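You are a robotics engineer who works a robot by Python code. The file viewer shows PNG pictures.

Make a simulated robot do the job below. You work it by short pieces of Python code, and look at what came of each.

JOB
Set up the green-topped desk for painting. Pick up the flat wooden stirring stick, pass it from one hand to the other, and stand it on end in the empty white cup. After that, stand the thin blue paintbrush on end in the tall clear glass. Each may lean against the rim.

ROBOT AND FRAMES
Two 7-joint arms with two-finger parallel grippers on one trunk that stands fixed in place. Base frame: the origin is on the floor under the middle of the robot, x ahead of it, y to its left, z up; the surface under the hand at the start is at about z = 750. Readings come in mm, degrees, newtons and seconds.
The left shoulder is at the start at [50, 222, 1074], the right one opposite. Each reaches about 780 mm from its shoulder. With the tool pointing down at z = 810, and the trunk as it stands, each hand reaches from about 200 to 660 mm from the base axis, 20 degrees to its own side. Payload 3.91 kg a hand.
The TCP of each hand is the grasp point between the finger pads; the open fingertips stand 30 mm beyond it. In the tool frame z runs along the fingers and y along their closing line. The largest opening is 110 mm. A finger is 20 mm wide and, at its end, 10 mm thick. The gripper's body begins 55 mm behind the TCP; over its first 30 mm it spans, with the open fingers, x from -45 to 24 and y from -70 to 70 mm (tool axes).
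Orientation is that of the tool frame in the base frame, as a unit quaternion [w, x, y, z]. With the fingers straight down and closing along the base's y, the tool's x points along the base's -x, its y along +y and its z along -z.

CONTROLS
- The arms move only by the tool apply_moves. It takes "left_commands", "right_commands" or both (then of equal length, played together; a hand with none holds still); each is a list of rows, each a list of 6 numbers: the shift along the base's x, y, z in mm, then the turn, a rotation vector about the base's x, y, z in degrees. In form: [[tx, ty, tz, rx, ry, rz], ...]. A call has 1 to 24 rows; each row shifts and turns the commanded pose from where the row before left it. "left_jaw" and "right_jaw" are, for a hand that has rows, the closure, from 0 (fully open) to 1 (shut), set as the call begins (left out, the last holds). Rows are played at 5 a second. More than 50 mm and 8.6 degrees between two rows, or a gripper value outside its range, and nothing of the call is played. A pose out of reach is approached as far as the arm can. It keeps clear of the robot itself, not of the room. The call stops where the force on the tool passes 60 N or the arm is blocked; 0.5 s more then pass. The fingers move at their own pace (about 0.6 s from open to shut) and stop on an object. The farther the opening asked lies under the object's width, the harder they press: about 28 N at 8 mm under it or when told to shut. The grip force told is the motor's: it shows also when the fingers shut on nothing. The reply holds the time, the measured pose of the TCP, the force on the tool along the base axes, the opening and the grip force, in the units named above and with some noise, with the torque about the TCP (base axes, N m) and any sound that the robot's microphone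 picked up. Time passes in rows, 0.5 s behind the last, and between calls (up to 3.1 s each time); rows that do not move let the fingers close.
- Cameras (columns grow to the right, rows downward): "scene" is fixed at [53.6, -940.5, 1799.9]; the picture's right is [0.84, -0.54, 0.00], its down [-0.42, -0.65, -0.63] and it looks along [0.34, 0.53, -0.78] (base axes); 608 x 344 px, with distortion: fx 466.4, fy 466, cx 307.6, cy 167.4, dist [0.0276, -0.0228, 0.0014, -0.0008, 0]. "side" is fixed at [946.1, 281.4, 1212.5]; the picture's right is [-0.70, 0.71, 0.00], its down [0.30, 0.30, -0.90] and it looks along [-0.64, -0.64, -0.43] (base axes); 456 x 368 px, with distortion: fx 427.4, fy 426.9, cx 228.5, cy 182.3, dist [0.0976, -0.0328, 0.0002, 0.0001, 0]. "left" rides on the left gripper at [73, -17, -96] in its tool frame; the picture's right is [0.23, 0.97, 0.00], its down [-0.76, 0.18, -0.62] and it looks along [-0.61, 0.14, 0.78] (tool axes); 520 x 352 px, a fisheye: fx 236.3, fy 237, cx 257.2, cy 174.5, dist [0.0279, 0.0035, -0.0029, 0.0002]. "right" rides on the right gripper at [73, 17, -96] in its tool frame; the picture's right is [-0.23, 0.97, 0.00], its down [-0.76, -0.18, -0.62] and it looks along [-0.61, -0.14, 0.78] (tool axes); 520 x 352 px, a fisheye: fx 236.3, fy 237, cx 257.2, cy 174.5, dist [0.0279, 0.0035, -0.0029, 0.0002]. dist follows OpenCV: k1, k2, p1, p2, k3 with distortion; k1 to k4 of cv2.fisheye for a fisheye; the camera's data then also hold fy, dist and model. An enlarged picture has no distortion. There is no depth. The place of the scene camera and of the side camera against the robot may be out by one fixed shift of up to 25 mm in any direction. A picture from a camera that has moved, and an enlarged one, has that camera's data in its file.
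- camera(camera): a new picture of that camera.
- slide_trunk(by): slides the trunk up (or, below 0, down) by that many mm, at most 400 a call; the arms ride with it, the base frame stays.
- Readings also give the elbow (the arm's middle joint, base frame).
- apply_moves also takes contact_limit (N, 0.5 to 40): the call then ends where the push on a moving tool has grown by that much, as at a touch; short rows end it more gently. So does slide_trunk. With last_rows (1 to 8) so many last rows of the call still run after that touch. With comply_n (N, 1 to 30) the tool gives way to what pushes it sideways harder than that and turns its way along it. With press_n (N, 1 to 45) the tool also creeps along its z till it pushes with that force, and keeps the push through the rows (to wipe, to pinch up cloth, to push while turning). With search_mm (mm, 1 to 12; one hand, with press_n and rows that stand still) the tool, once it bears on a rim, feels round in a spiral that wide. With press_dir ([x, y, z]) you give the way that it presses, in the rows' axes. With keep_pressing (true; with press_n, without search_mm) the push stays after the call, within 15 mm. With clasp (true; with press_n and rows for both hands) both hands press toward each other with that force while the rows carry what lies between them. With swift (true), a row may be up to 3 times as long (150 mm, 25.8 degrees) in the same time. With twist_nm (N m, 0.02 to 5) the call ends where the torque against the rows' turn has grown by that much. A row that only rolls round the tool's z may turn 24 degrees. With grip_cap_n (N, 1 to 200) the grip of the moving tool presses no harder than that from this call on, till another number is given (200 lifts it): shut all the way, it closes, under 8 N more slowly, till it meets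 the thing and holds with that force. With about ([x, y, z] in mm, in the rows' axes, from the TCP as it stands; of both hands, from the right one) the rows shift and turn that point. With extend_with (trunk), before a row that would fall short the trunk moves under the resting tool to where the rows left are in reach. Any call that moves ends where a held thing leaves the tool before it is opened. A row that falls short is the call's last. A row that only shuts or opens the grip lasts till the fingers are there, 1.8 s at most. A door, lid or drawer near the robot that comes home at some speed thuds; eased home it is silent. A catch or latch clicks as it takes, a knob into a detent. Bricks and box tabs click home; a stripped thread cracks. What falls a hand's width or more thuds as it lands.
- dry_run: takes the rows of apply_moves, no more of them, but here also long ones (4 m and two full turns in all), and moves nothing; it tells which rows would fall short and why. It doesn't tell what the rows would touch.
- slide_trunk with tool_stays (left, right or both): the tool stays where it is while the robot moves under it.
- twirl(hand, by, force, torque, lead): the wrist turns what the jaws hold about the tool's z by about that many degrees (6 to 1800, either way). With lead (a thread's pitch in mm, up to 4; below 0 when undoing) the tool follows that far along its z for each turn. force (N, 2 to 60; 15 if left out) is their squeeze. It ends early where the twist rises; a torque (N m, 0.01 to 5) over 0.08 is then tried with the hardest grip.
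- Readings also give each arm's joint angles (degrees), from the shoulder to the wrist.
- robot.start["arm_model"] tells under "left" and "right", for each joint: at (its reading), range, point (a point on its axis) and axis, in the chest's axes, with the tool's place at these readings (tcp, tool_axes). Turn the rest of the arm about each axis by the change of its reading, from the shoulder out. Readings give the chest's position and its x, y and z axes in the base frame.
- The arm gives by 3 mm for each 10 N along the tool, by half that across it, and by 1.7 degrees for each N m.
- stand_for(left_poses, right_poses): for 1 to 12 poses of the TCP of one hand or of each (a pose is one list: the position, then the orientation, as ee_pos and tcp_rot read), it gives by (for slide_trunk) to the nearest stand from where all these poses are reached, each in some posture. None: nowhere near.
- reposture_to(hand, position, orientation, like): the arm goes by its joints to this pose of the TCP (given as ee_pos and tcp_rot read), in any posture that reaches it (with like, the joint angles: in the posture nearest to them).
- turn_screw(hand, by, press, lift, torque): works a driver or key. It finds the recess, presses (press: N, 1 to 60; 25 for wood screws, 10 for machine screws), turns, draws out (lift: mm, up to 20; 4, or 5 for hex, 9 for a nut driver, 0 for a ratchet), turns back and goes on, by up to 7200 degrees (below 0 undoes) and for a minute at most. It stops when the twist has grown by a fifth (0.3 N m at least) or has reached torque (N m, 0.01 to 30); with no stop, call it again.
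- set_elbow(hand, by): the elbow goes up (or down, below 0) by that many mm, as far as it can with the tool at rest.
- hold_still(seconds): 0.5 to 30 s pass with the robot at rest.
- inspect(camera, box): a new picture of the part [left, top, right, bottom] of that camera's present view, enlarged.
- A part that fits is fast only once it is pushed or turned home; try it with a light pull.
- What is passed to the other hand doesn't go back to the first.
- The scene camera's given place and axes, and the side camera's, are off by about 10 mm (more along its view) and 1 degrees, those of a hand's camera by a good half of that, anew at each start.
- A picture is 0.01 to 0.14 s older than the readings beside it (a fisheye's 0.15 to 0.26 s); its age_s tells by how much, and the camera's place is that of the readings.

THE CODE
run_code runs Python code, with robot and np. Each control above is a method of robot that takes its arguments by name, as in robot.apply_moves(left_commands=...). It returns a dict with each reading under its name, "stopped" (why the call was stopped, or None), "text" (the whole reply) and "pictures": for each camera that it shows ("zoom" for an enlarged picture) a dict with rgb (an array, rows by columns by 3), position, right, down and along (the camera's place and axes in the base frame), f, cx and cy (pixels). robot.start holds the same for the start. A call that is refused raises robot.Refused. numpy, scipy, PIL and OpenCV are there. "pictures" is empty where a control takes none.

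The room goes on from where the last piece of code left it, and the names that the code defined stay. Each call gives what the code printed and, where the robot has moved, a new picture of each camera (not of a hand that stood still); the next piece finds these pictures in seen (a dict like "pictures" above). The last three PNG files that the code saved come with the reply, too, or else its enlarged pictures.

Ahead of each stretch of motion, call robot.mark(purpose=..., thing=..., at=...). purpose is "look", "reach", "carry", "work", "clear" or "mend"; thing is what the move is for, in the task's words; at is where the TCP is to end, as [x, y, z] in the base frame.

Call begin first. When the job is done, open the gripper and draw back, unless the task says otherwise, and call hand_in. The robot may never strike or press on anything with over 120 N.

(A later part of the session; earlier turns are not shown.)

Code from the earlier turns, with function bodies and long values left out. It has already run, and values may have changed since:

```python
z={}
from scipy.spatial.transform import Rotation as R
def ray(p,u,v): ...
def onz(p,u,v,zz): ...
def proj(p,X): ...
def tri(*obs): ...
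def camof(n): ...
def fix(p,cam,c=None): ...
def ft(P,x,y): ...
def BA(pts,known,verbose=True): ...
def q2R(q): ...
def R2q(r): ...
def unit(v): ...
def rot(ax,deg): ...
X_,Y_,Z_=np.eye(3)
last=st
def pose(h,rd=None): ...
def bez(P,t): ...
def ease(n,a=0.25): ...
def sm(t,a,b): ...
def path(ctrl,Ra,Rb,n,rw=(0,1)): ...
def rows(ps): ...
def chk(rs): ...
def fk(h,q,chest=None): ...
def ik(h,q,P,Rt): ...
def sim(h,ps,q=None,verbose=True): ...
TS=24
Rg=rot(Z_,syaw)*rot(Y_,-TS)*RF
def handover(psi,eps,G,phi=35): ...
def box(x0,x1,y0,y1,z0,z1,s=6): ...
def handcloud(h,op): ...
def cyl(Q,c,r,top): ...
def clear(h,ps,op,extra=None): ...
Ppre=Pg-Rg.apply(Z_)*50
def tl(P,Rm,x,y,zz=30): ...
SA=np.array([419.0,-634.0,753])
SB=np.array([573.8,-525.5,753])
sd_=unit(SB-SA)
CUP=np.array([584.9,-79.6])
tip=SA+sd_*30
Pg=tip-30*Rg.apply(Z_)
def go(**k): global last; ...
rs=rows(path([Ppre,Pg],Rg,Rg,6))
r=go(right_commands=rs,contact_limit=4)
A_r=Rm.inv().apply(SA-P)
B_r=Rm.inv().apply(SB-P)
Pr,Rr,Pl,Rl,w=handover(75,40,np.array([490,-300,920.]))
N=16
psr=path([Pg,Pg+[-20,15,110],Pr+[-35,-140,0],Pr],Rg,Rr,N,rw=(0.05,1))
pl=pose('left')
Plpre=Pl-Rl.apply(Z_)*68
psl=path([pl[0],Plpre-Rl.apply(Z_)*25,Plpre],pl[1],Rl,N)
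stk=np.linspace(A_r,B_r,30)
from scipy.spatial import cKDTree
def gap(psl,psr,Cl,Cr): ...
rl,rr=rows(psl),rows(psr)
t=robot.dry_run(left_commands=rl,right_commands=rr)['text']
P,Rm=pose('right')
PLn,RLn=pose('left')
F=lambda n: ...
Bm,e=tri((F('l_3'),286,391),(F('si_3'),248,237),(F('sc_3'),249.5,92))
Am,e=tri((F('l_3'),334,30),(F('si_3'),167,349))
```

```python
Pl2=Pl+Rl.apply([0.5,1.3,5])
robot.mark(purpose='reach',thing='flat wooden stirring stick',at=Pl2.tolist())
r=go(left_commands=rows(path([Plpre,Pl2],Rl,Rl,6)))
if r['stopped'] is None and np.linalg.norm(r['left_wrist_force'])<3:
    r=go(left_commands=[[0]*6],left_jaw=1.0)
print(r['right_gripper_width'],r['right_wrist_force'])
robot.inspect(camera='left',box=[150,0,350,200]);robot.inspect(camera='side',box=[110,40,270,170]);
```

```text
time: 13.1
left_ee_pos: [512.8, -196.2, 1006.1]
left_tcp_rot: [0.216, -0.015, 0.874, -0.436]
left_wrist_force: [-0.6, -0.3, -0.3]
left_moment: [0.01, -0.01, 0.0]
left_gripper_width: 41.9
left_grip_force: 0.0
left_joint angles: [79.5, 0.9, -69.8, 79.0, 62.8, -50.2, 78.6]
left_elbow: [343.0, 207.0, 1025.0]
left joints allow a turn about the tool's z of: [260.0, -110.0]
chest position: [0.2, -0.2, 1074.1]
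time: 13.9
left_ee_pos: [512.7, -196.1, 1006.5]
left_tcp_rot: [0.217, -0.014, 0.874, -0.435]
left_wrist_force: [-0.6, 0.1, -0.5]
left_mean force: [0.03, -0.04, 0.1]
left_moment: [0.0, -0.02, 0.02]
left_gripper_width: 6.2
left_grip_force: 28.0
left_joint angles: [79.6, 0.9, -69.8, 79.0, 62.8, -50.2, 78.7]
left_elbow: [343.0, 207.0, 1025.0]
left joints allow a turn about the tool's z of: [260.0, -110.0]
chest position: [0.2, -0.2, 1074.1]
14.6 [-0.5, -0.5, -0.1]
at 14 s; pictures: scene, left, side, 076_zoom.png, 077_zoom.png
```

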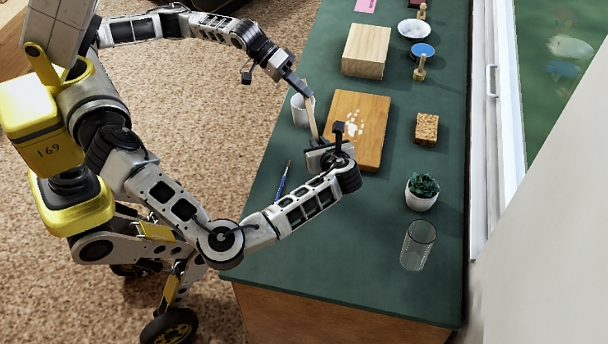

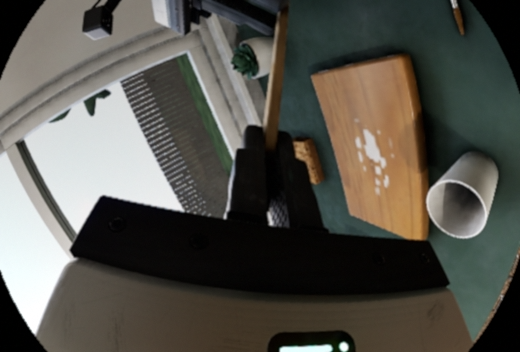

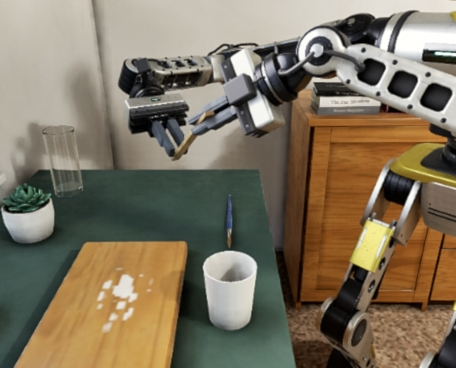

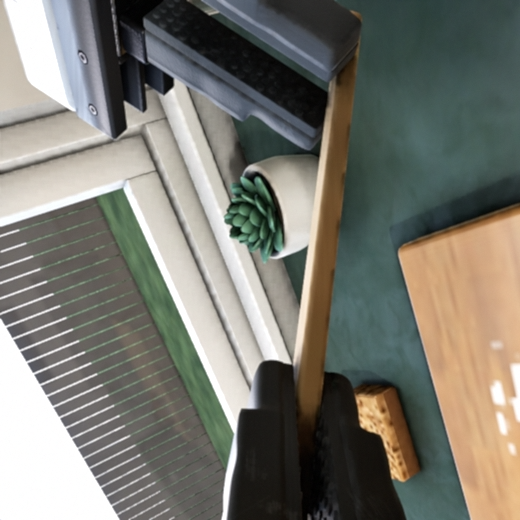

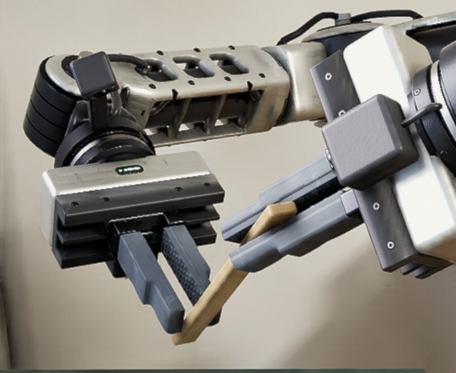

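```python
PLn,RLn=pose('left');P,Rm=pose('right')
A_l=RLn.inv().apply((P+Rm.apply(A_r))*0.7+Am*0.3-PLn);B_l=RLn.inv().apply((P+Rm.apply(B_r)+Bm)/2-PLn);print(A_l,B_l);A_l[1]=B_l[1]=0
Pr2=Pr-Rr.apply(Z_)*35
robot.mark(purpose='clear',thing='flat wooden stirring stick',at=Pr2.tolist())
r=go(right_commands=[[0]*6],right_jaw=0.6)
assert r['right_gripper_width']>35
r=go(right_commands=rows(path([Pr,Pr2],Rr,Rr,3)))
print(r['left_gripper_width'])
u_=rot(Z_,75).apply(X_)
Rc=rot(w,-38)*Rl
print('stick dir',np.round(unit(Rc.apply(B_l-A_l)),3).tolist())
tipH=np.r_[CUP,850]+u_*8
Ph=tipH-Rc.apply(A_l)
ps=path([Pl2,Pl2+[18,60,15],Ph+[-8,-15,35],Ph],Rl,Rc,12,rw=(0.0,0.9))
stl=np.linspace(A_l,B_l,30)
print([ (p+q.apply(A_l)).round().tolist() for p,q in ps])
rs=rows(ps);print(chk(rs))
t=robot.dry_run(left_commands=rs+[[0,0,-45,0,0,0]]*2)['text'];print(t)
if t.startswith('every') and r['left_gripper_width']>4:
    robot.mark(purpose='carry',thing='flat wooden stirring stick',at=(np.r_[CUP,756]+u_*11-Rc.apply(A_l)).tolist())
    go(left_commands=rs)
    z['l_4']=robot.inspect(camera='left',box=[200,0,360,140])['pictures']['zoom']
    z['si_4']=robot.inspect(camera='side',box=[150,130,320,340])['pictures']['zoom']
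    z['sc_4']=robot.inspect(camera='scene',box=[250,20,360,135])['pictures']['zoom']
```

```text
[ 93.5  -0.8 140.7] [-16.9  -0.6 -14.6]
time: 14.5
right_ee_pos: [482.4, -325.9, 933.7]
right_tcp_rot: [-0.324, 0.673, 0.517, 0.419]
right_wrist_force: [-0.4, 0.2, 0.2]
right_mean force: [0.13, -0.17, 0.02]
right_moment: [0.02, -0.01, 0.03]
right_gripper_width: 43.8
right_grip_force: 0.0
right_joint angles: [49.3, 68.6, -44.9, 79.2, -43.0, 74.4, -77.9]
right_elbow: [152.8, -495.0, 1007.5]
right joints allow a turn about the tool's z of: [260.0, -100.0]
chest position: [0.2, -0.2, 1074.1]
time: 15.6
right_ee_pos: [475.8, -357.1, 949.2]
right_tcp_rot: [-0.324, 0.673, 0.517, 0.419]
right_wrist_force: [0.9, 0.7, -0.2]
right_moment: [0.01, 0.0, 0.01]
right_gripper_width: 43.8
right_grip_force: 0.0
right_joint angles: [50.1, 70.8, -43.5, 75.9, -41.5, 79.4, -79.1]
right_elbow: [143.9, -499.3, 1012.6]
right joints allow a turn about the tool's z of: [260.0, -100.0]
chest position: [0.2, -0.2, 1074.1]
6.2
stick dir [0.06, 0.199, 0.978]
[[484.0, -322.0, 899.0], [486.0, -314.0, 899.0], [491.0, -298.0, 898.0], [501.0, -271.0, 895.0], [513.0, -241.0, 891.0], [526.0, -210.0, 887.0], [540.0, -178.0, 882.0], [553.0, -147.0, 877.0], [565.0, -119.0, 872.0], [576.0, -95.0, 866.0], [583.0, -78.0, 859.0], [586.0, -74.0, 853.0], [587.0, -72.0, 850.0]]
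(12, np.float64(22.6), np.float64(5.3))
every row is in reach
time: 18.5
left_ee_pos: [591.8, -37.8, 1014.2]
left_tcp_rot: [0.284, 0.091, 0.945, -0.136]
left_wrist_force: [0.0, 0.3, -0.1]
left_moment: [0.0, 0.01, 0.0]
left_gripper_width: 6.2
left_grip_force: 28.5
left_joint angles: [92.8, 10.6, -75.7, 72.2, 69.6, -73.1, 51.0]
left_elbow: [345.6, 258.6, 1094.6]
left joints allow a turn about the tool's z of: [220.0, -150.0]
chest position: [0.2, -0.2, 1074.4]
at 18 s; pictures: scene, right, left, side, 083_zoom.png, 084_zoom.png, 085_zoom.png
```

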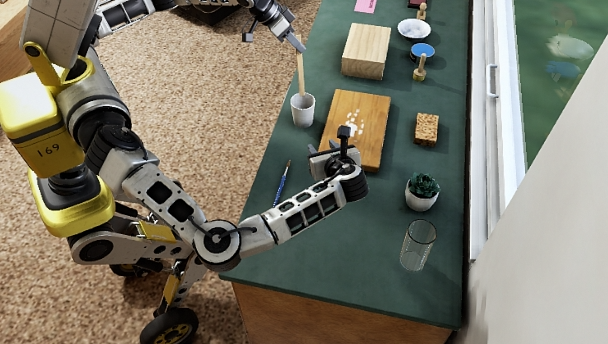

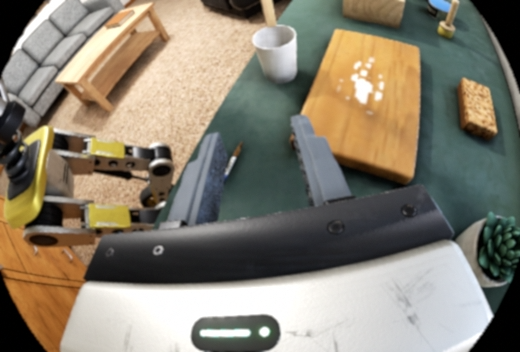

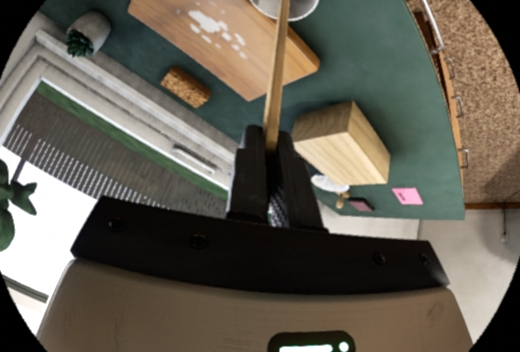

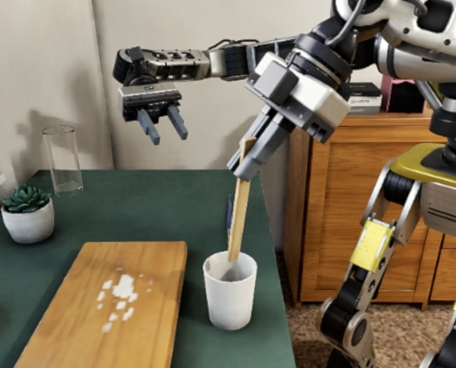

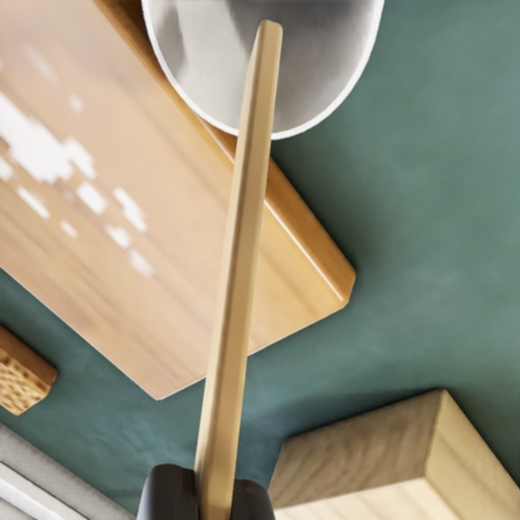

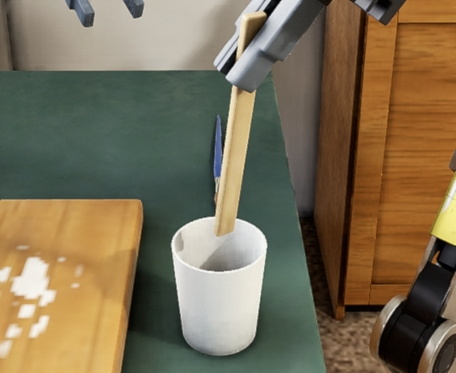

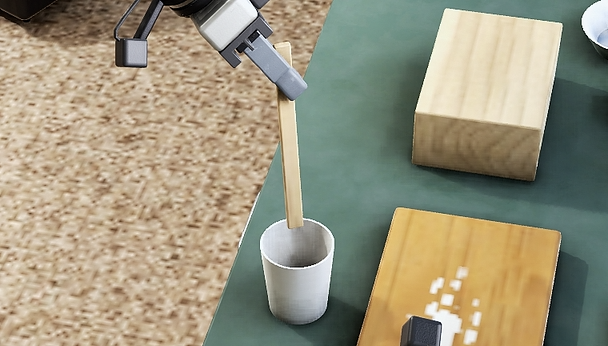

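```python
PLn,RLn=pose('left')
Am,e=tri((F('l_4'),270,27),(F('si_4'),224.5,233),(F('sc_4'),295,226.5));print('A',Am,e,'pred',PLn+RLn.apply(A_l))
Bm,e=tri((F('si_4'),254,14),(F('sc_4'),282,44));print('B',Bm,e,'pred',PLn+RLn.apply(B_l))
print('cup',tri((F('si_4'),219,244),(F('sc_4'),297,243.5)))
print('cup',tri((F('si_4'),219,244),(F('sc_4'),297,243.5),(F('l_cup2'),179,316),(F('r_cup2'),254,182),(F('l_cup'),264,311)))
print([np.linalg.norm(onz(F('l_4'),u,v,835)[:2]-CUP) for u,v in((142,3),(165,75),(220,129),(272,140),(330,119),(370,60),(383,3))])
```

```text
A [586.  -72.2 849.7] [2.1 0.4 1.9] pred [587.  -72.4 848.9]
B [ 598.7  -35.2 1036.2] [0.4 0.4] pred [ 598.2  -34.9 1035.4]
cup (array([585.1, -79.4, 835.2]), array([0., 0.]))
cup (array([584. , -79.9, 834.5]), array([0.5, 1.4, 1.2, 0.9, 0.5]))
[np.float64(38.00447835464757), np.float64(39.23995754526477), np.float64(39.320526730941765), np.float64(38.997769632518136), np.float64(39.146552114289236), np.float64(37.4048004318307), np.float64(36.28684118204957)]
at 18 s; pictures: none, as the robot has not moved
```

```python
CUP=np.array([584.7,-79.6])
for zz in (752,756,760,764): print(zz,[round(float(np.linalg.norm(onz(F('l_cup2'),u,v,zz)[:2]-CUP)),1) for u,v in((208,252),(228,270),(258,282))])
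tipL=np.r_[CUP,767]+u_*11
Pd=Ph+(tipL-Am)
r=go(left_commands=rows(path([Ph,Pd],Rc,Rc,7)))
if r['stopped'] is None and np.linalg.norm(r['left_wrist_force'])<2.5:
    r=go(left_commands=[[0,0,-1.5,0,0,0]]*11,contact_limit=2)
PLn,RLn=pose('left');print('foot',PLn+RLn.apply(A_l))
z['l_5']=robot.inspect(camera='left',box=[190,0,370,150])['pictures']['zoom']
z['si_5']=robot.inspect(camera='side',box=[150,160,320,340])['pictures']['zoom']
z['sc_5']=robot.inspect(camera='scene',box=[260,45,350,135])['pictures']['zoom']
```

```text
752 [31.5, 30.7, 29.0]
756 [28.9, 27.9, 26.4]
760 [26.3, 25.1, 23.7]
764 [23.8, 22.3, 21.1]
time: 20.3
left_ee_pos: [594.4, -35.2, 932.3]
left_tcp_rot: [0.283, 0.093, 0.945, -0.137]
left_wrist_force: [0.1, -0.8, 0.4]
left_moment: [0.03, -0.01, 0.0]
left_gripper_width: 6.2
left_grip_force: 27.9
left_joint angles: [84.6, 12.4, -80.0, 75.0, 63.2, -65.6, 53.5]
left_elbow: [345.4, 268.5, 1050.1]
left joints allow a turn about the tool's z of: [230.0, -150.0]
chest position: [-0.9, 0.6, 1075.7]
time: 22.9
left_ee_pos: [593.0, -33.9, 918.7]
left_tcp_rot: [0.284, 0.092, 0.945, -0.137]
left_wrist_force: [0.1, 0.0, 0.9]
left_moment: [0.0, -0.01, 0.0]
left_gripper_width: 6.2
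left_grip_force: 28.0
left_joint angles: [83.2, 12.5, -80.4, 75.1, 62.0, -64.6, 53.9]
left_elbow: [341.5, 266.6, 1048.9]
left joints allow a turn about the tool's z of: [230.0, -150.0]
chest position: [-0.9, 0.6, 1075.7]
stopped in row 11 (left hand): the force on the tool changed by as much as was asked; the commanded pose now lies on the row's line, as far along as the tool got
foot [588.1 -68.7 753.5]
at 23 s; pictures: scene, left, side, 089_zoom.png, 090_zoom.png, 091_zoom.png
```

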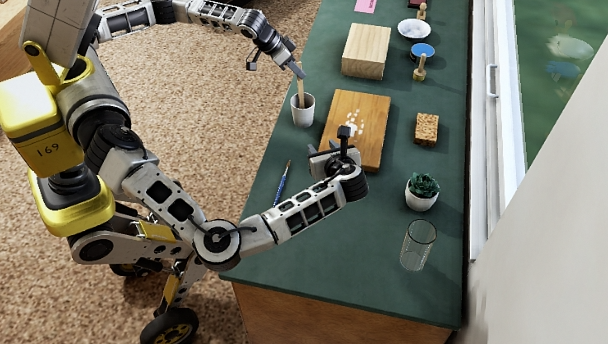

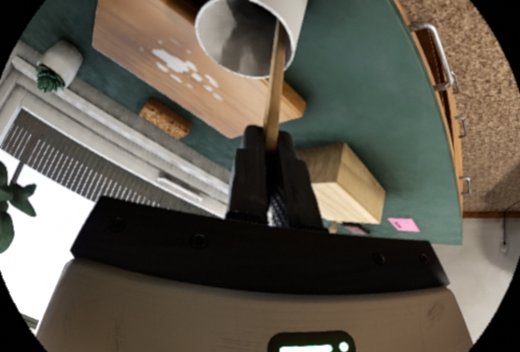

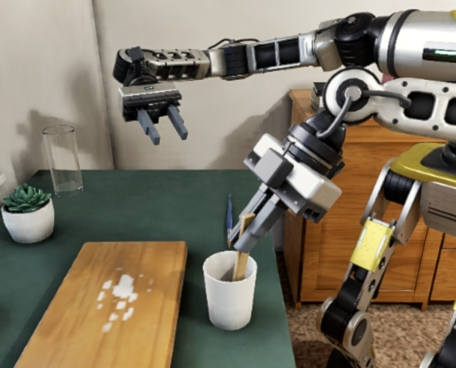

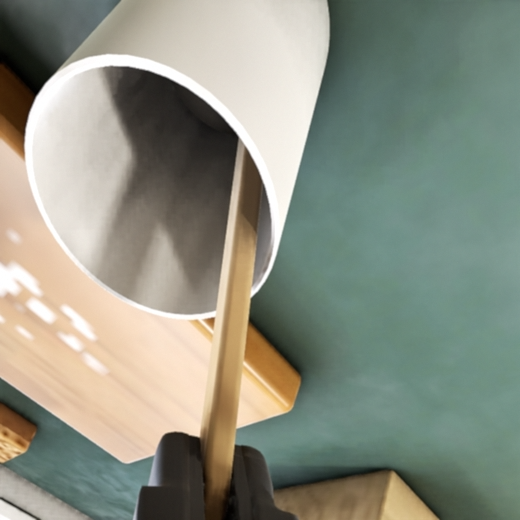

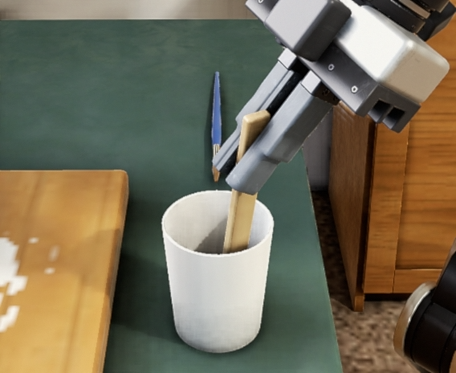

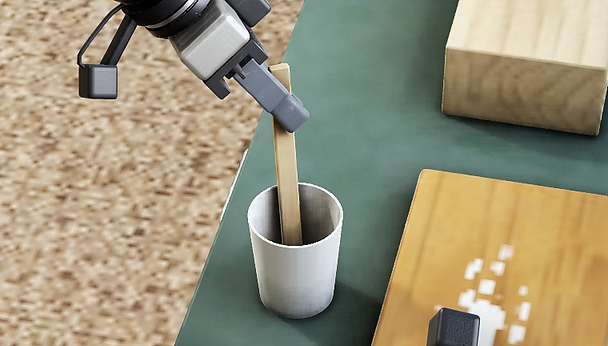

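```python
Pback=np.array([500,50,1025.])
robot.mark(purpose='clear',thing='flat wooden stirring stick',at=Pback.tolist())
r=go(left_commands=[[0]*6],left_jaw=0.55)
z['l_6']=robot.inspect(camera='left',box=[180,0,380,220])['pictures']['zoom']
z['si_6']=robot.inspect(camera='side',box=[150,160,320,340])['pictures']['zoom']
```

```text
time: 23.4
left_ee_pos: [593.0, -34.0, 918.7]
left_tcp_rot: [0.284, 0.092, 0.945, -0.137]
left_wrist_force: [-0.1, 0.1, 0.2]
left_mean force: [0.13, 0.1, 0.01]
left_moment: [0.0, -0.01, 0.03]
left_gripper_width: 50.0
left_grip_force: 0.1
left_joint angles: [83.2, 12.5, -80.4, 75.1, 62.0, -64.6, 53.9]
left_elbow: [341.5, 266.6, 1048.9]
left joints allow a turn about the tool's z of: [230.0, -150.0]
chest position: [-0.9, 0.6, 1075.7]
at 23 s; pictures: scene, left, side, 094_zoom.png, 095_zoom.png
```

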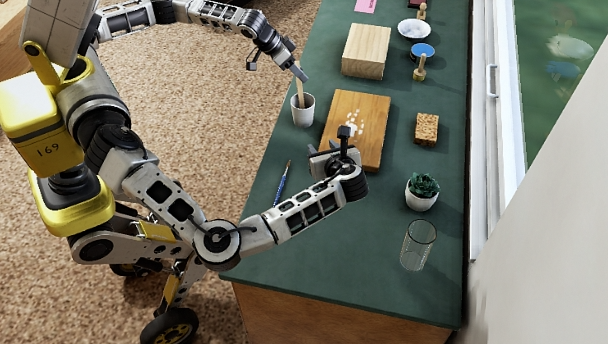

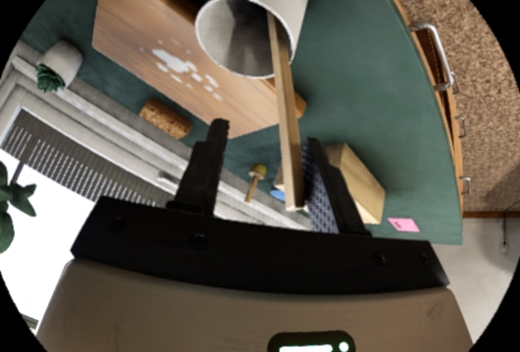

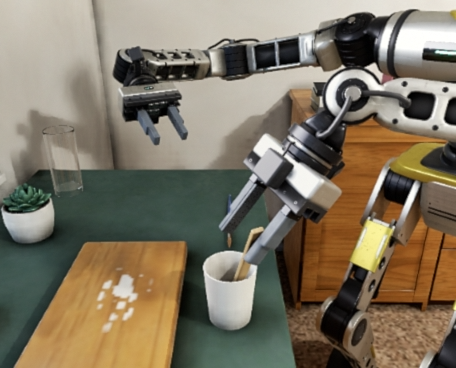

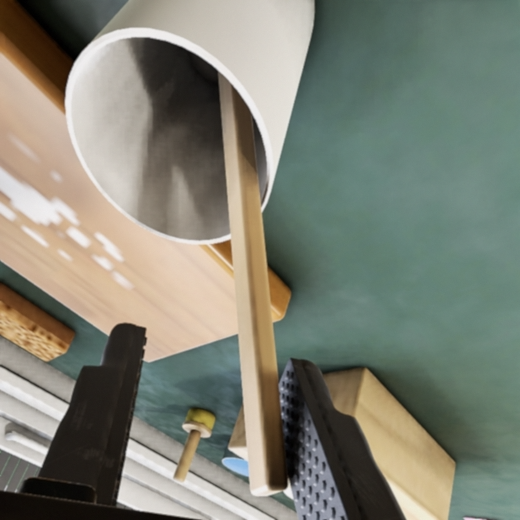

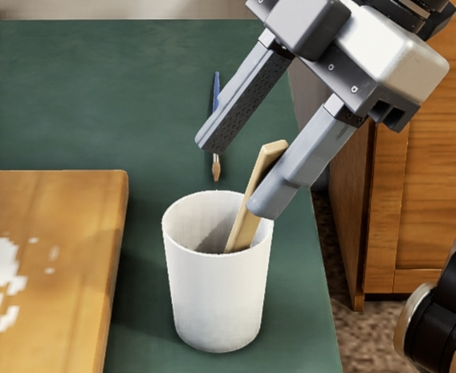

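```python
z['l_7']=robot.inspect(camera='left',box=[180,0,380,220])['pictures']['zoom']
z['si_7']=robot.inspect(camera='side',box=[190,205,300,300])['pictures']['zoom']
z['sc_7']=robot.inspect(camera='scene',box=[260,45,350,135])['pictures']['zoom']
print(np.abs(z['l_7']['rgb'].astype(float)-z['l_6']['rgb']).mean())
```

```text
10.625139299802761
at 23 s; pictures: 097_zoom.png, 098_zoom.png, 099_zoom.png
```

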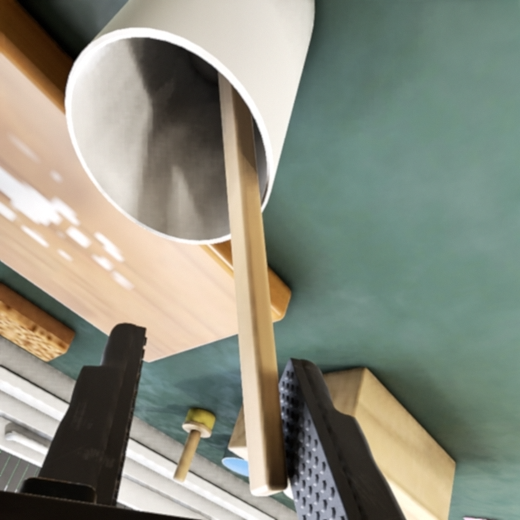

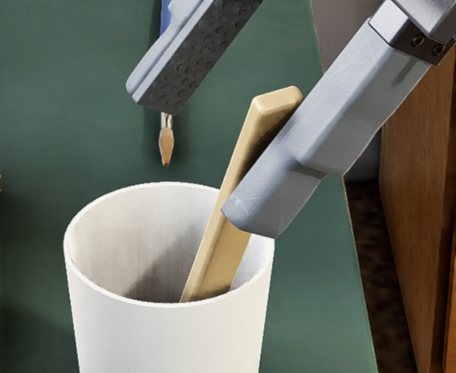

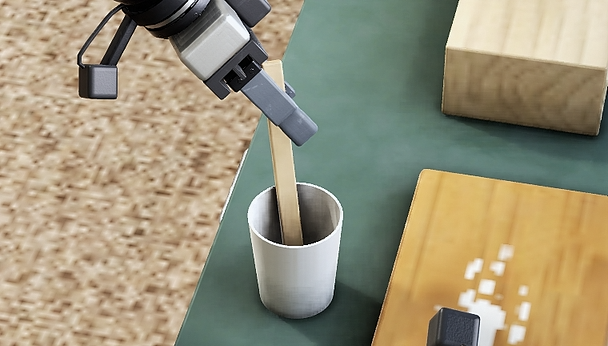

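```python
PLn,RLn=pose('left')
B5,e=tri((F('si_5'),257,115),(F('sc_5'),279,66));print('B before',B5,e,RLn.inv().apply(B5-PLn))
Bm,e=tri((F('l_7'),268,492),(F('si_7'),276,96),(F('sc_7'),272,62));print('B',Bm,e,RLn.inv().apply(Bm-PLn))
r=robot.hold_still(seconds=0.5);last=r;print(r['text'])
z['l_8']=robot.inspect(camera='left',box=[180,0,380,220])['pictures']['zoom']
z['l_8b']=robot.inspect(camera='left',box=[255,125,345,225])['pictures']['zoom']
z['si_8']=robot.inspect(camera='side',box=[190,205,300,300])['pictures']['zoom']
```

```text
B before [601.  -32.4 941. ] [0.4 0.4] [-18.9  -1.1 -14.3]
B [605.8 -14.5 931.1] [0.3 0.2 0.3] [-15.6  19.1  -9.5]
time: 23.9
left_ee_pos: [593.0, -34.0, 918.7]
left_tcp_rot: [0.284, 0.092, 0.945, -0.137]
left_wrist_force: [-0.2, 0.2, -0.3]
left_mean force: [0.11, -0.02, 0.16]
left_moment: [0.01, -0.05, -0.02]
left_gripper_width: 50.0
left_grip_force: 0.1
left_joint angles: [83.2, 12.5, -80.4, 75.1, 62.0, -64.6, 53.9]
left_elbow: [341.5, 266.6, 1048.9]
right_ee_pos: [475.9, -357.3, 949.3]
right_tcp_rot: [-0.323, 0.673, 0.515, 0.42]
right_wrist_force: [-0.6, 0.2, 0.0]
right_mean force: [-0.11, 0.06, -0.2]
right_moment: [-0.01, 0.0, -0.03]
right_gripper_width: 43.8
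right_grip_force: 0.0
right_joint angles: [49.9, 70.7, -43.6, 75.8, -41.5, 79.4, -79.4]
right_elbow: [146.8, -497.7, 1015.0]
trunk travel left (down, up): [-318.0, 165.0]
chest position: [-0.9, 0.6, 1075.7]
chest axes: [[1.0, 0.0, 0.0], [0.0, 1.0, 0.0], [0.0, 0.0, 1.0]]
at 24 s; pictures: scene, side, 101_zoom.png, 102_zoom.png, 103_zoom.png
```

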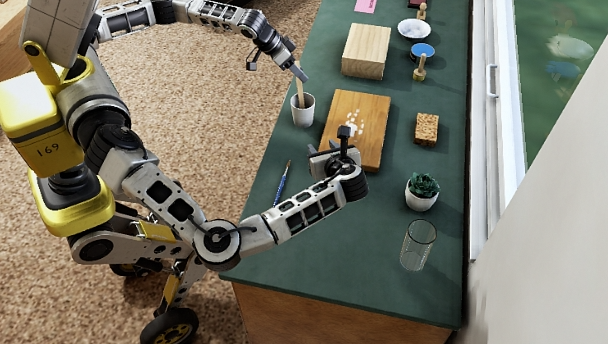

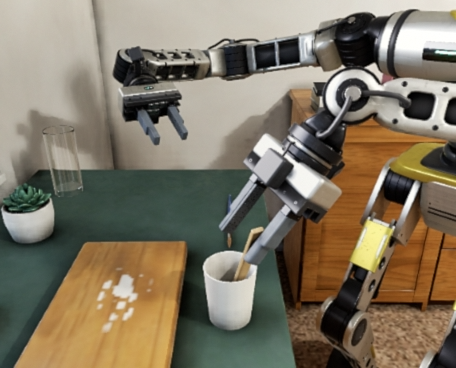

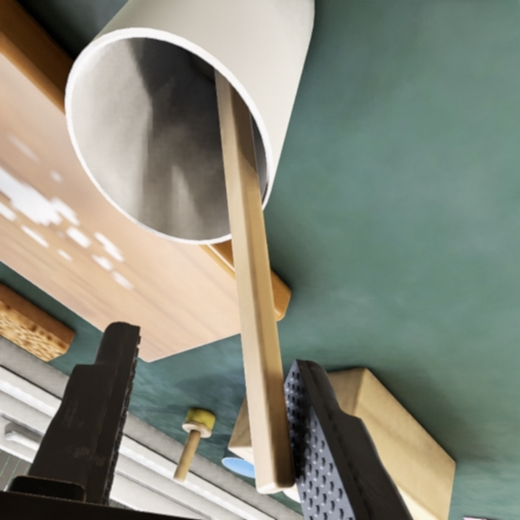

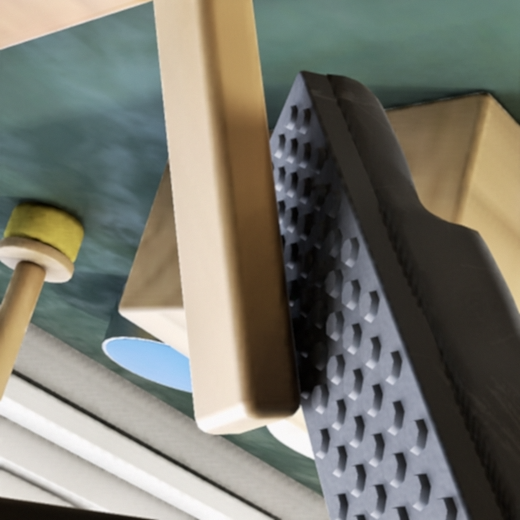

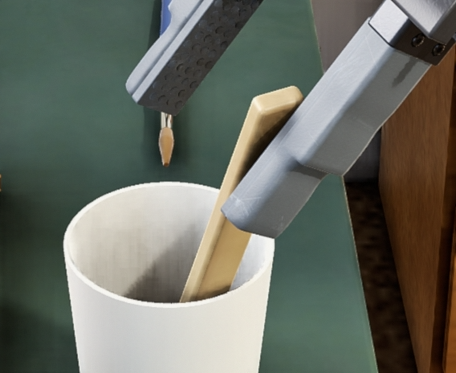

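```python
PLn,RLn=pose('left')
piv=PLn+RLn.apply([-12,0,-6])
dR=rot(w,4.0)
P1=piv+dR.apply(PLn-piv)+[0,0,-2];R1=dR*RLn
robot.mark(purpose='mend',thing='flat wooden stirring stick',at=(PLn-u_*6).tolist())
r=go(left_commands=rows([(PLn,RLn),(P1,R1)])+[[0]*6]*2,left_jaw=1.0,grip_cap_n=12)
z['l_9']=robot.inspect(camera='left',box=[180,0,380,220])['pictures']['zoom']
z['si_9']=robot.inspect(camera='side',box=[190,205,300,300])['pictures']['zoom']
z['sc_9']=robot.inspect(camera='scene',box=[260,45,350,135])['pictures']['zoom']
```

```text
time: 25.0
left_ee_pos: [593.0, -35.8, 918.6]
left_tcp_rot: [0.279, 0.082, 0.941, -0.172]
left_wrist_force: [0.0, 0.8, -0.4]
left_mean force: [0.16, 0.17, -0.21]
left_moment: [-0.03, -0.03, 0.0]
left_gripper_width: 30.4
left_grip_force: 0.1
left_joint angles: [81.6, 13.7, -78.7, 75.7, 63.1, -62.2, 53.9]
left_elbow: [339.5, 276.1, 1037.6]
left joints allow a turn about the tool's z of: [230.0, -150.0]
chest position: [-0.9, 0.6, 1075.7]
at 25 s; pictures: scene, left, side, 106_zoom.png, 107_zoom.png, 108_zoom.png
```

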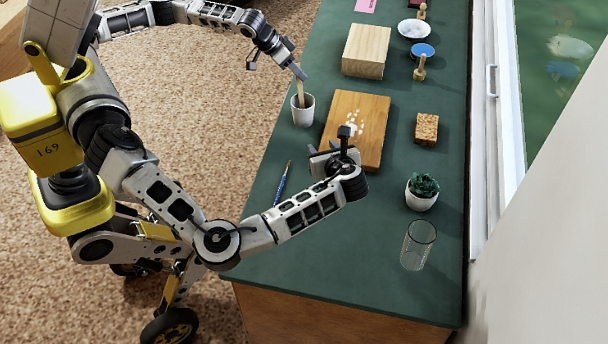

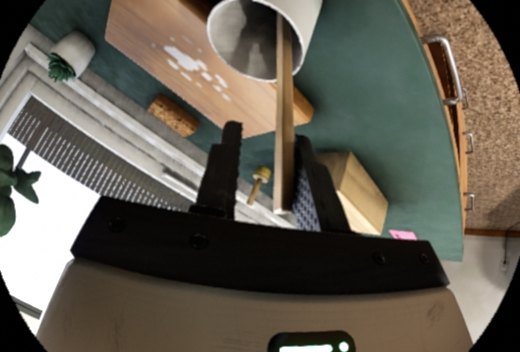

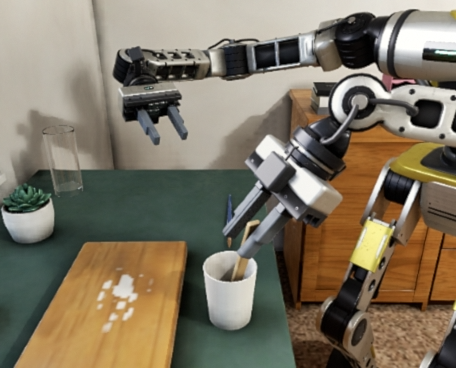

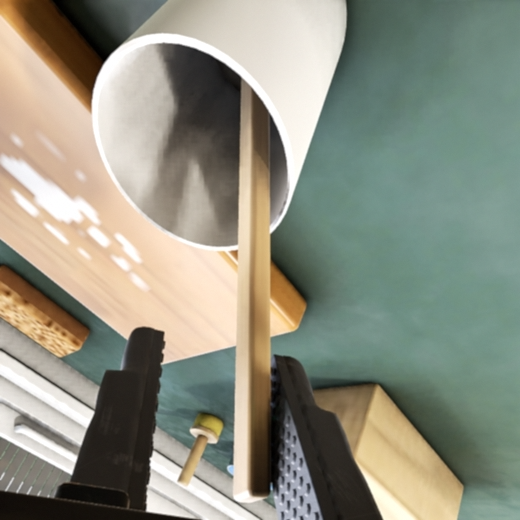

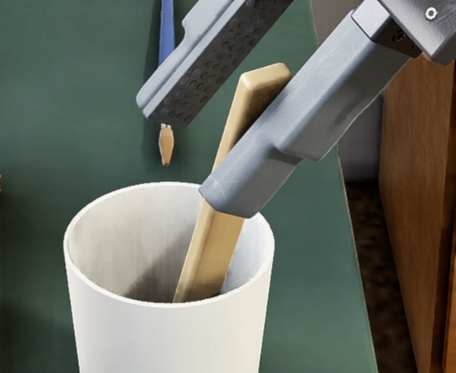

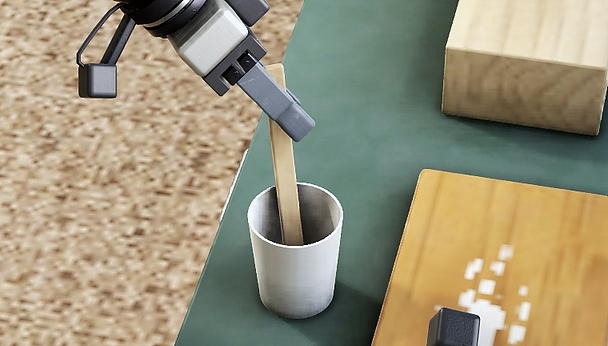

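```python
r=go(left_commands=[[0]*6]*2)
z['l_9']=robot.inspect(camera='left',box=[180,0,380,220])['pictures']['zoom']
z['si_9']=robot.inspect(camera='side',box=[190,205,300,300])['pictures']['zoom']
z['sc_9']=robot.inspect(camera='scene',box=[260,45,350,135])['pictures']['zoom']
```

```text
time: 26.7
left_ee_pos: [592.9, -35.9, 918.8]
left_tcp_rot: [0.279, 0.08, 0.941, -0.172]
left_wrist_force: [0.3, -0.2, 1.5]
left_mean force: [0.47, 0.19, 1.17]
left_moment: [-0.05, 0.01, 0.03]
left_gripper_width: 6.5
left_grip_force: 24.5
left_joint angles: [81.5, 13.7, -78.6, 75.7, 63.1, -62.1, 53.9]
left_elbow: [339.5, 276.1, 1037.6]
left joints allow a turn about the tool's z of: [230.0, -150.0]
chest position: [-1.1, 0.6, 1075.7]
at 27 s; pictures: scene, left, side, 111_zoom.png, 112_zoom.png, 113_zoom.png
```

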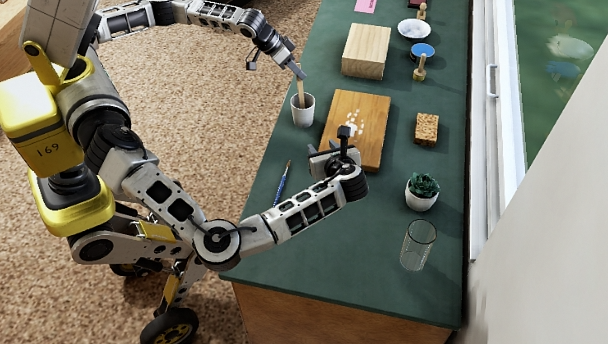

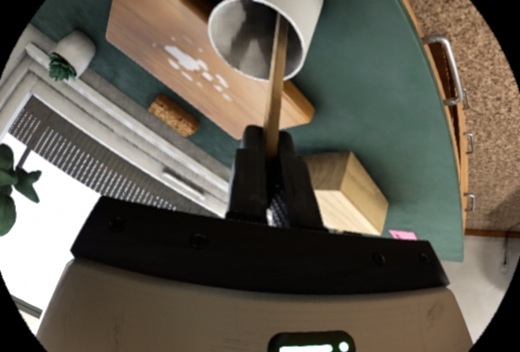

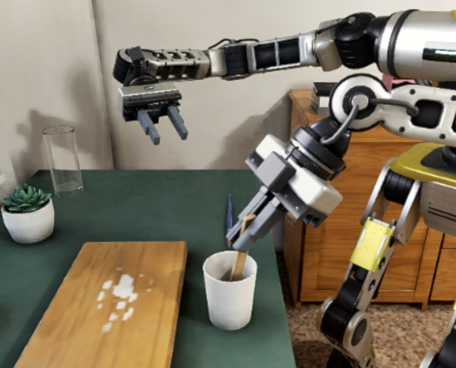

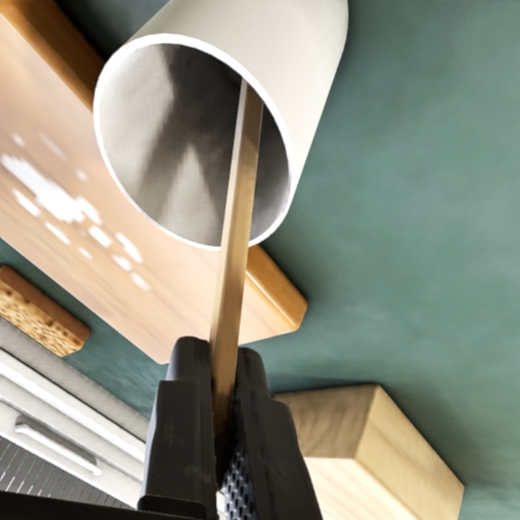

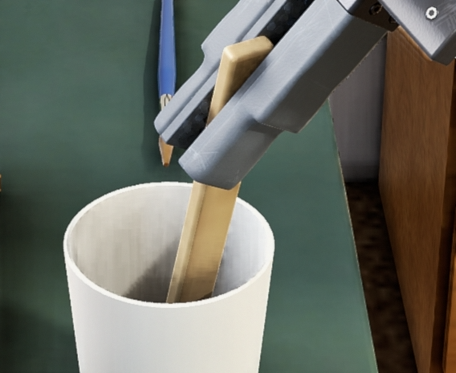

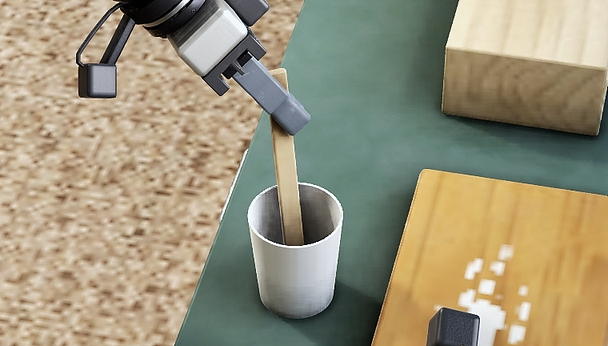

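```python
PLn,RLn=pose('left')
def plane(p,a,b):
    o,d1=ray(p,*a);_,d2=ray(p,*b);return o,unit(np.cross(d1,d2))
def axis(*pl):
    n=np.array([x[1] for x in pl]);d=np.linalg.svd(n)[2][-1];return d*np.sign(d[2])
Bm,e=tri((F('si_9'),247,44),(F('sc_9'),277.5,71));print(Bm,e,RLn.inv().apply(Bm-PLn))
d=axis(plane(F('si_9'),(247,44),(190,298)),plane(F('sc_9'),(277.5,71),(293.5,243)),plane(F('l_9'),(251.5,105),(224,340)))
uw=lambda X:np.array([(X[:2]-CUP)@u_[:2],(X[:2]-CUP)@w[:2],X[2]])
Am=Bm-190*d;print('top',uw(Bm),'foot',uw(Am),RLn.inv().apply(Am-PLn),np.degrees(np.arccos(d[2])))
print('inner rim',[round(float(np.linalg.norm(onz(F('si_9'),u,v,835)[:2]-CUP)),1) for u,v in((70,243),(268,243),(169,186),(169,303),(240,287),(100,287))])
print('outer rim',[round(float(np.linalg.norm(onz(F('si_9'),u,v,835)[:2]-CUP)),1) for u,v in((63.5,243),(274.5,243),(169,182),(169,307))])
```

```text
[598.6 -33.4 938.2] [0.7 0.7] [-15.3  -1.7 -13.3]
top [ 48.2  -1.5 938.2] foot [ -6.7   0.9 756.3] [ 96.1  -3.6 140.6] 16.811962171956182
inner rim [34.9, 34.6, 35.2, 33.7, 34.6, 34.3]
outer rim [37.2, 36.9, 37.8, 35.8]
at 27 s; pictures: none, as the robot has not moved
```

```python
A_l=np.array([96.1,-1.3,140.6]);B_l=np.array([-15.3,-1.4,-13.3])
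d0=unit(RLn.apply(B_l-A_l));d1=Z_*np.cos(np.radians(7))+u_*np.sin(np.radians(7))
dR=R.from_rotvec(unit(np.cross(d0,d1))*np.arccos(d0@d1));R2=dR*RLn
f0=PLn+RLn.apply(A_l);f1=np.r_[CUP,f0[2]+1.0]+u_*19.3
fp=path([f0,f0+[0,0,4],f1+[0,0,3],f1],RLn,R2,4)
ps=[(p-q.apply(A_l),q) for p,q in fp]
for p,q in ps:
    a=p+q.apply(A_l);b=p+q.apply(B_l);print(uw(a),uw(a+(b-a)*(835-a[2])/(b[2]-a[2])))
r=go(left_commands=rows(ps))
r=go(left_commands=[[0,0,-0.8,0,0,0]]*5,contact_limit=1.5)
PLn,RLn=pose('left');print(uw(PLn+RLn.apply(A_l)),uw(PLn+RLn.apply(B_l)))
z['l_10']=robot.inspect(camera='left',box=[180,0,380,220])['pictures']['zoom']
z['si_10']=robot.inspect(camera='side',box=[190,205,300,300])['pictures']['zoom']
z['sc_10']=robot.inspect(camera='scene',box=[260,45,350,135])['pictures']['zoom']
```

```text
[ -4.5   0.9 755.7] [ 18.6  -0.1 835. ]
[ -2.1   0.8 757.6] [ 17.8   0.  835. ]
[  7.4   0.4 758.8] [ 23.1  -0.  835. ]
[ 16.9   0.1 758.1] [ 28.8  -0.1 835. ]
[ 19.3  -0.  756.7] [ 28.9  -0.  835. ]
time: 28.0
left_ee_pos: [591.7, -37.7, 924.4]
left_tcp_rot: [0.297, 0.106, 0.944, -0.095]
left_wrist_force: [-0.1, -1.2, -0.9]
left_moment: [0.01, -0.02, 0.03]
left_gripper_width: 6.5
left_grip_force: 23.9
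left_joint angles: [84.9, 10.6, -81.9, 75.3, 59.3, -68.0, 54.7]
left_elbow: [344.4, 257.6, 1052.2]
left joints allow a turn about the tool's z of: [230.0, -150.0]
chest position: [-0.9, 0.7, 1075.7]
time: 29.3
left_ee_pos: [591.2, -39.3, 923.9]
left_tcp_rot: [0.297, 0.106, 0.944, -0.096]
left_wrist_force: [-0.2, 0.4, -0.4]
left_moment: [-0.02, -0.01, 0.03]
left_gripper_width: 6.5
left_grip_force: 24.0
left_joint angles: [84.7, 10.7, -81.9, 75.4, 59.1, -67.9, 54.8]
left_elbow: [343.1, 259.8, 1051.6]
left joints allow a turn about the tool's z of: [230.0, -150.0]
chest position: [-0.9, 0.6, 1075.7]
stopped in row 4 (left hand): the force on the tool changed by as much as was asked; the commanded pose now lies on the row's line, as far along as the tool got
[ 19.2  -0.2 755. ] [ 41.6  -0.5 943.7]
at 29 s; pictures: scene, left, side, 117_zoom.png, 118_zoom.png, 119_zoom.png
```

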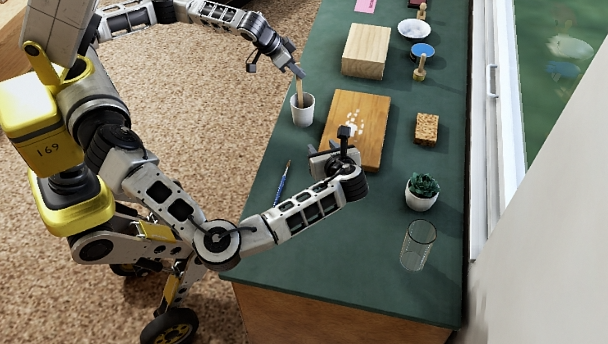

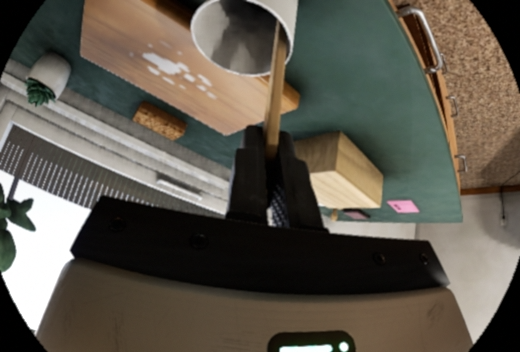

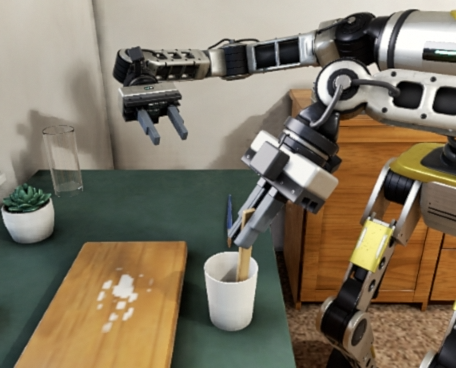

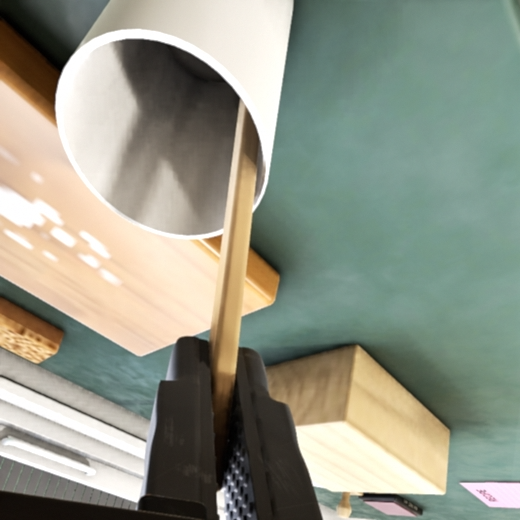

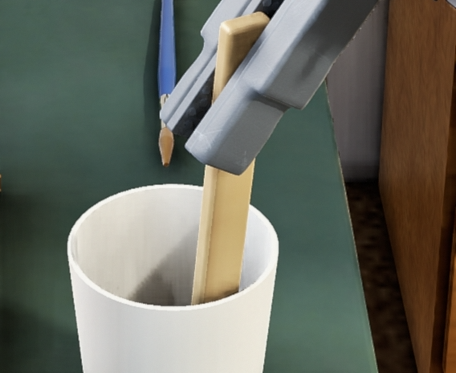

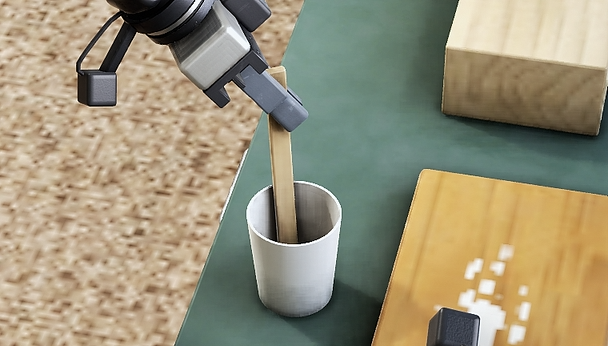

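```python
robot.mark(purpose='clear',thing='flat wooden stirring stick',at=Pback.tolist())
r=go(left_commands=[[0]*6]*2,left_jaw=0.55,grip_cap_n=200)
z['l_11']=robot.inspect(camera='left',box=[180,0,380,220])['pictures']['zoom']
z['si_11']=robot.inspect(camera='side',box=[190,205,300,300])['pictures']['zoom']
z['sc_11']=robot.inspect(camera='scene',box=[260,45,350,135])['pictures']['zoom']
```

```text
time: 30.0
left_ee_pos: [591.2, -39.3, 923.8]
left_tcp_rot: [0.296, 0.106, 0.945, -0.096]
left_wrist_force: [-0.5, 0.1, -0.3]
left_mean force: [0.17, 0.04, 0.04]
left_moment: [0.01, -0.01, -0.04]
left_gripper_width: 49.8
left_grip_force: 0.0
left_joint angles: [84.7, 10.7, -81.9, 75.4, 59.1, -67.9, 54.8]
left_elbow: [343.1, 259.8, 1051.6]
left joints allow a turn about the tool's z of: [230.0, -150.0]
chest position: [-0.9, 0.6, 1075.7]
at 30 s; pictures: scene, left, side, 122_zoom.png, 123_zoom.png, 124_zoom.png
```

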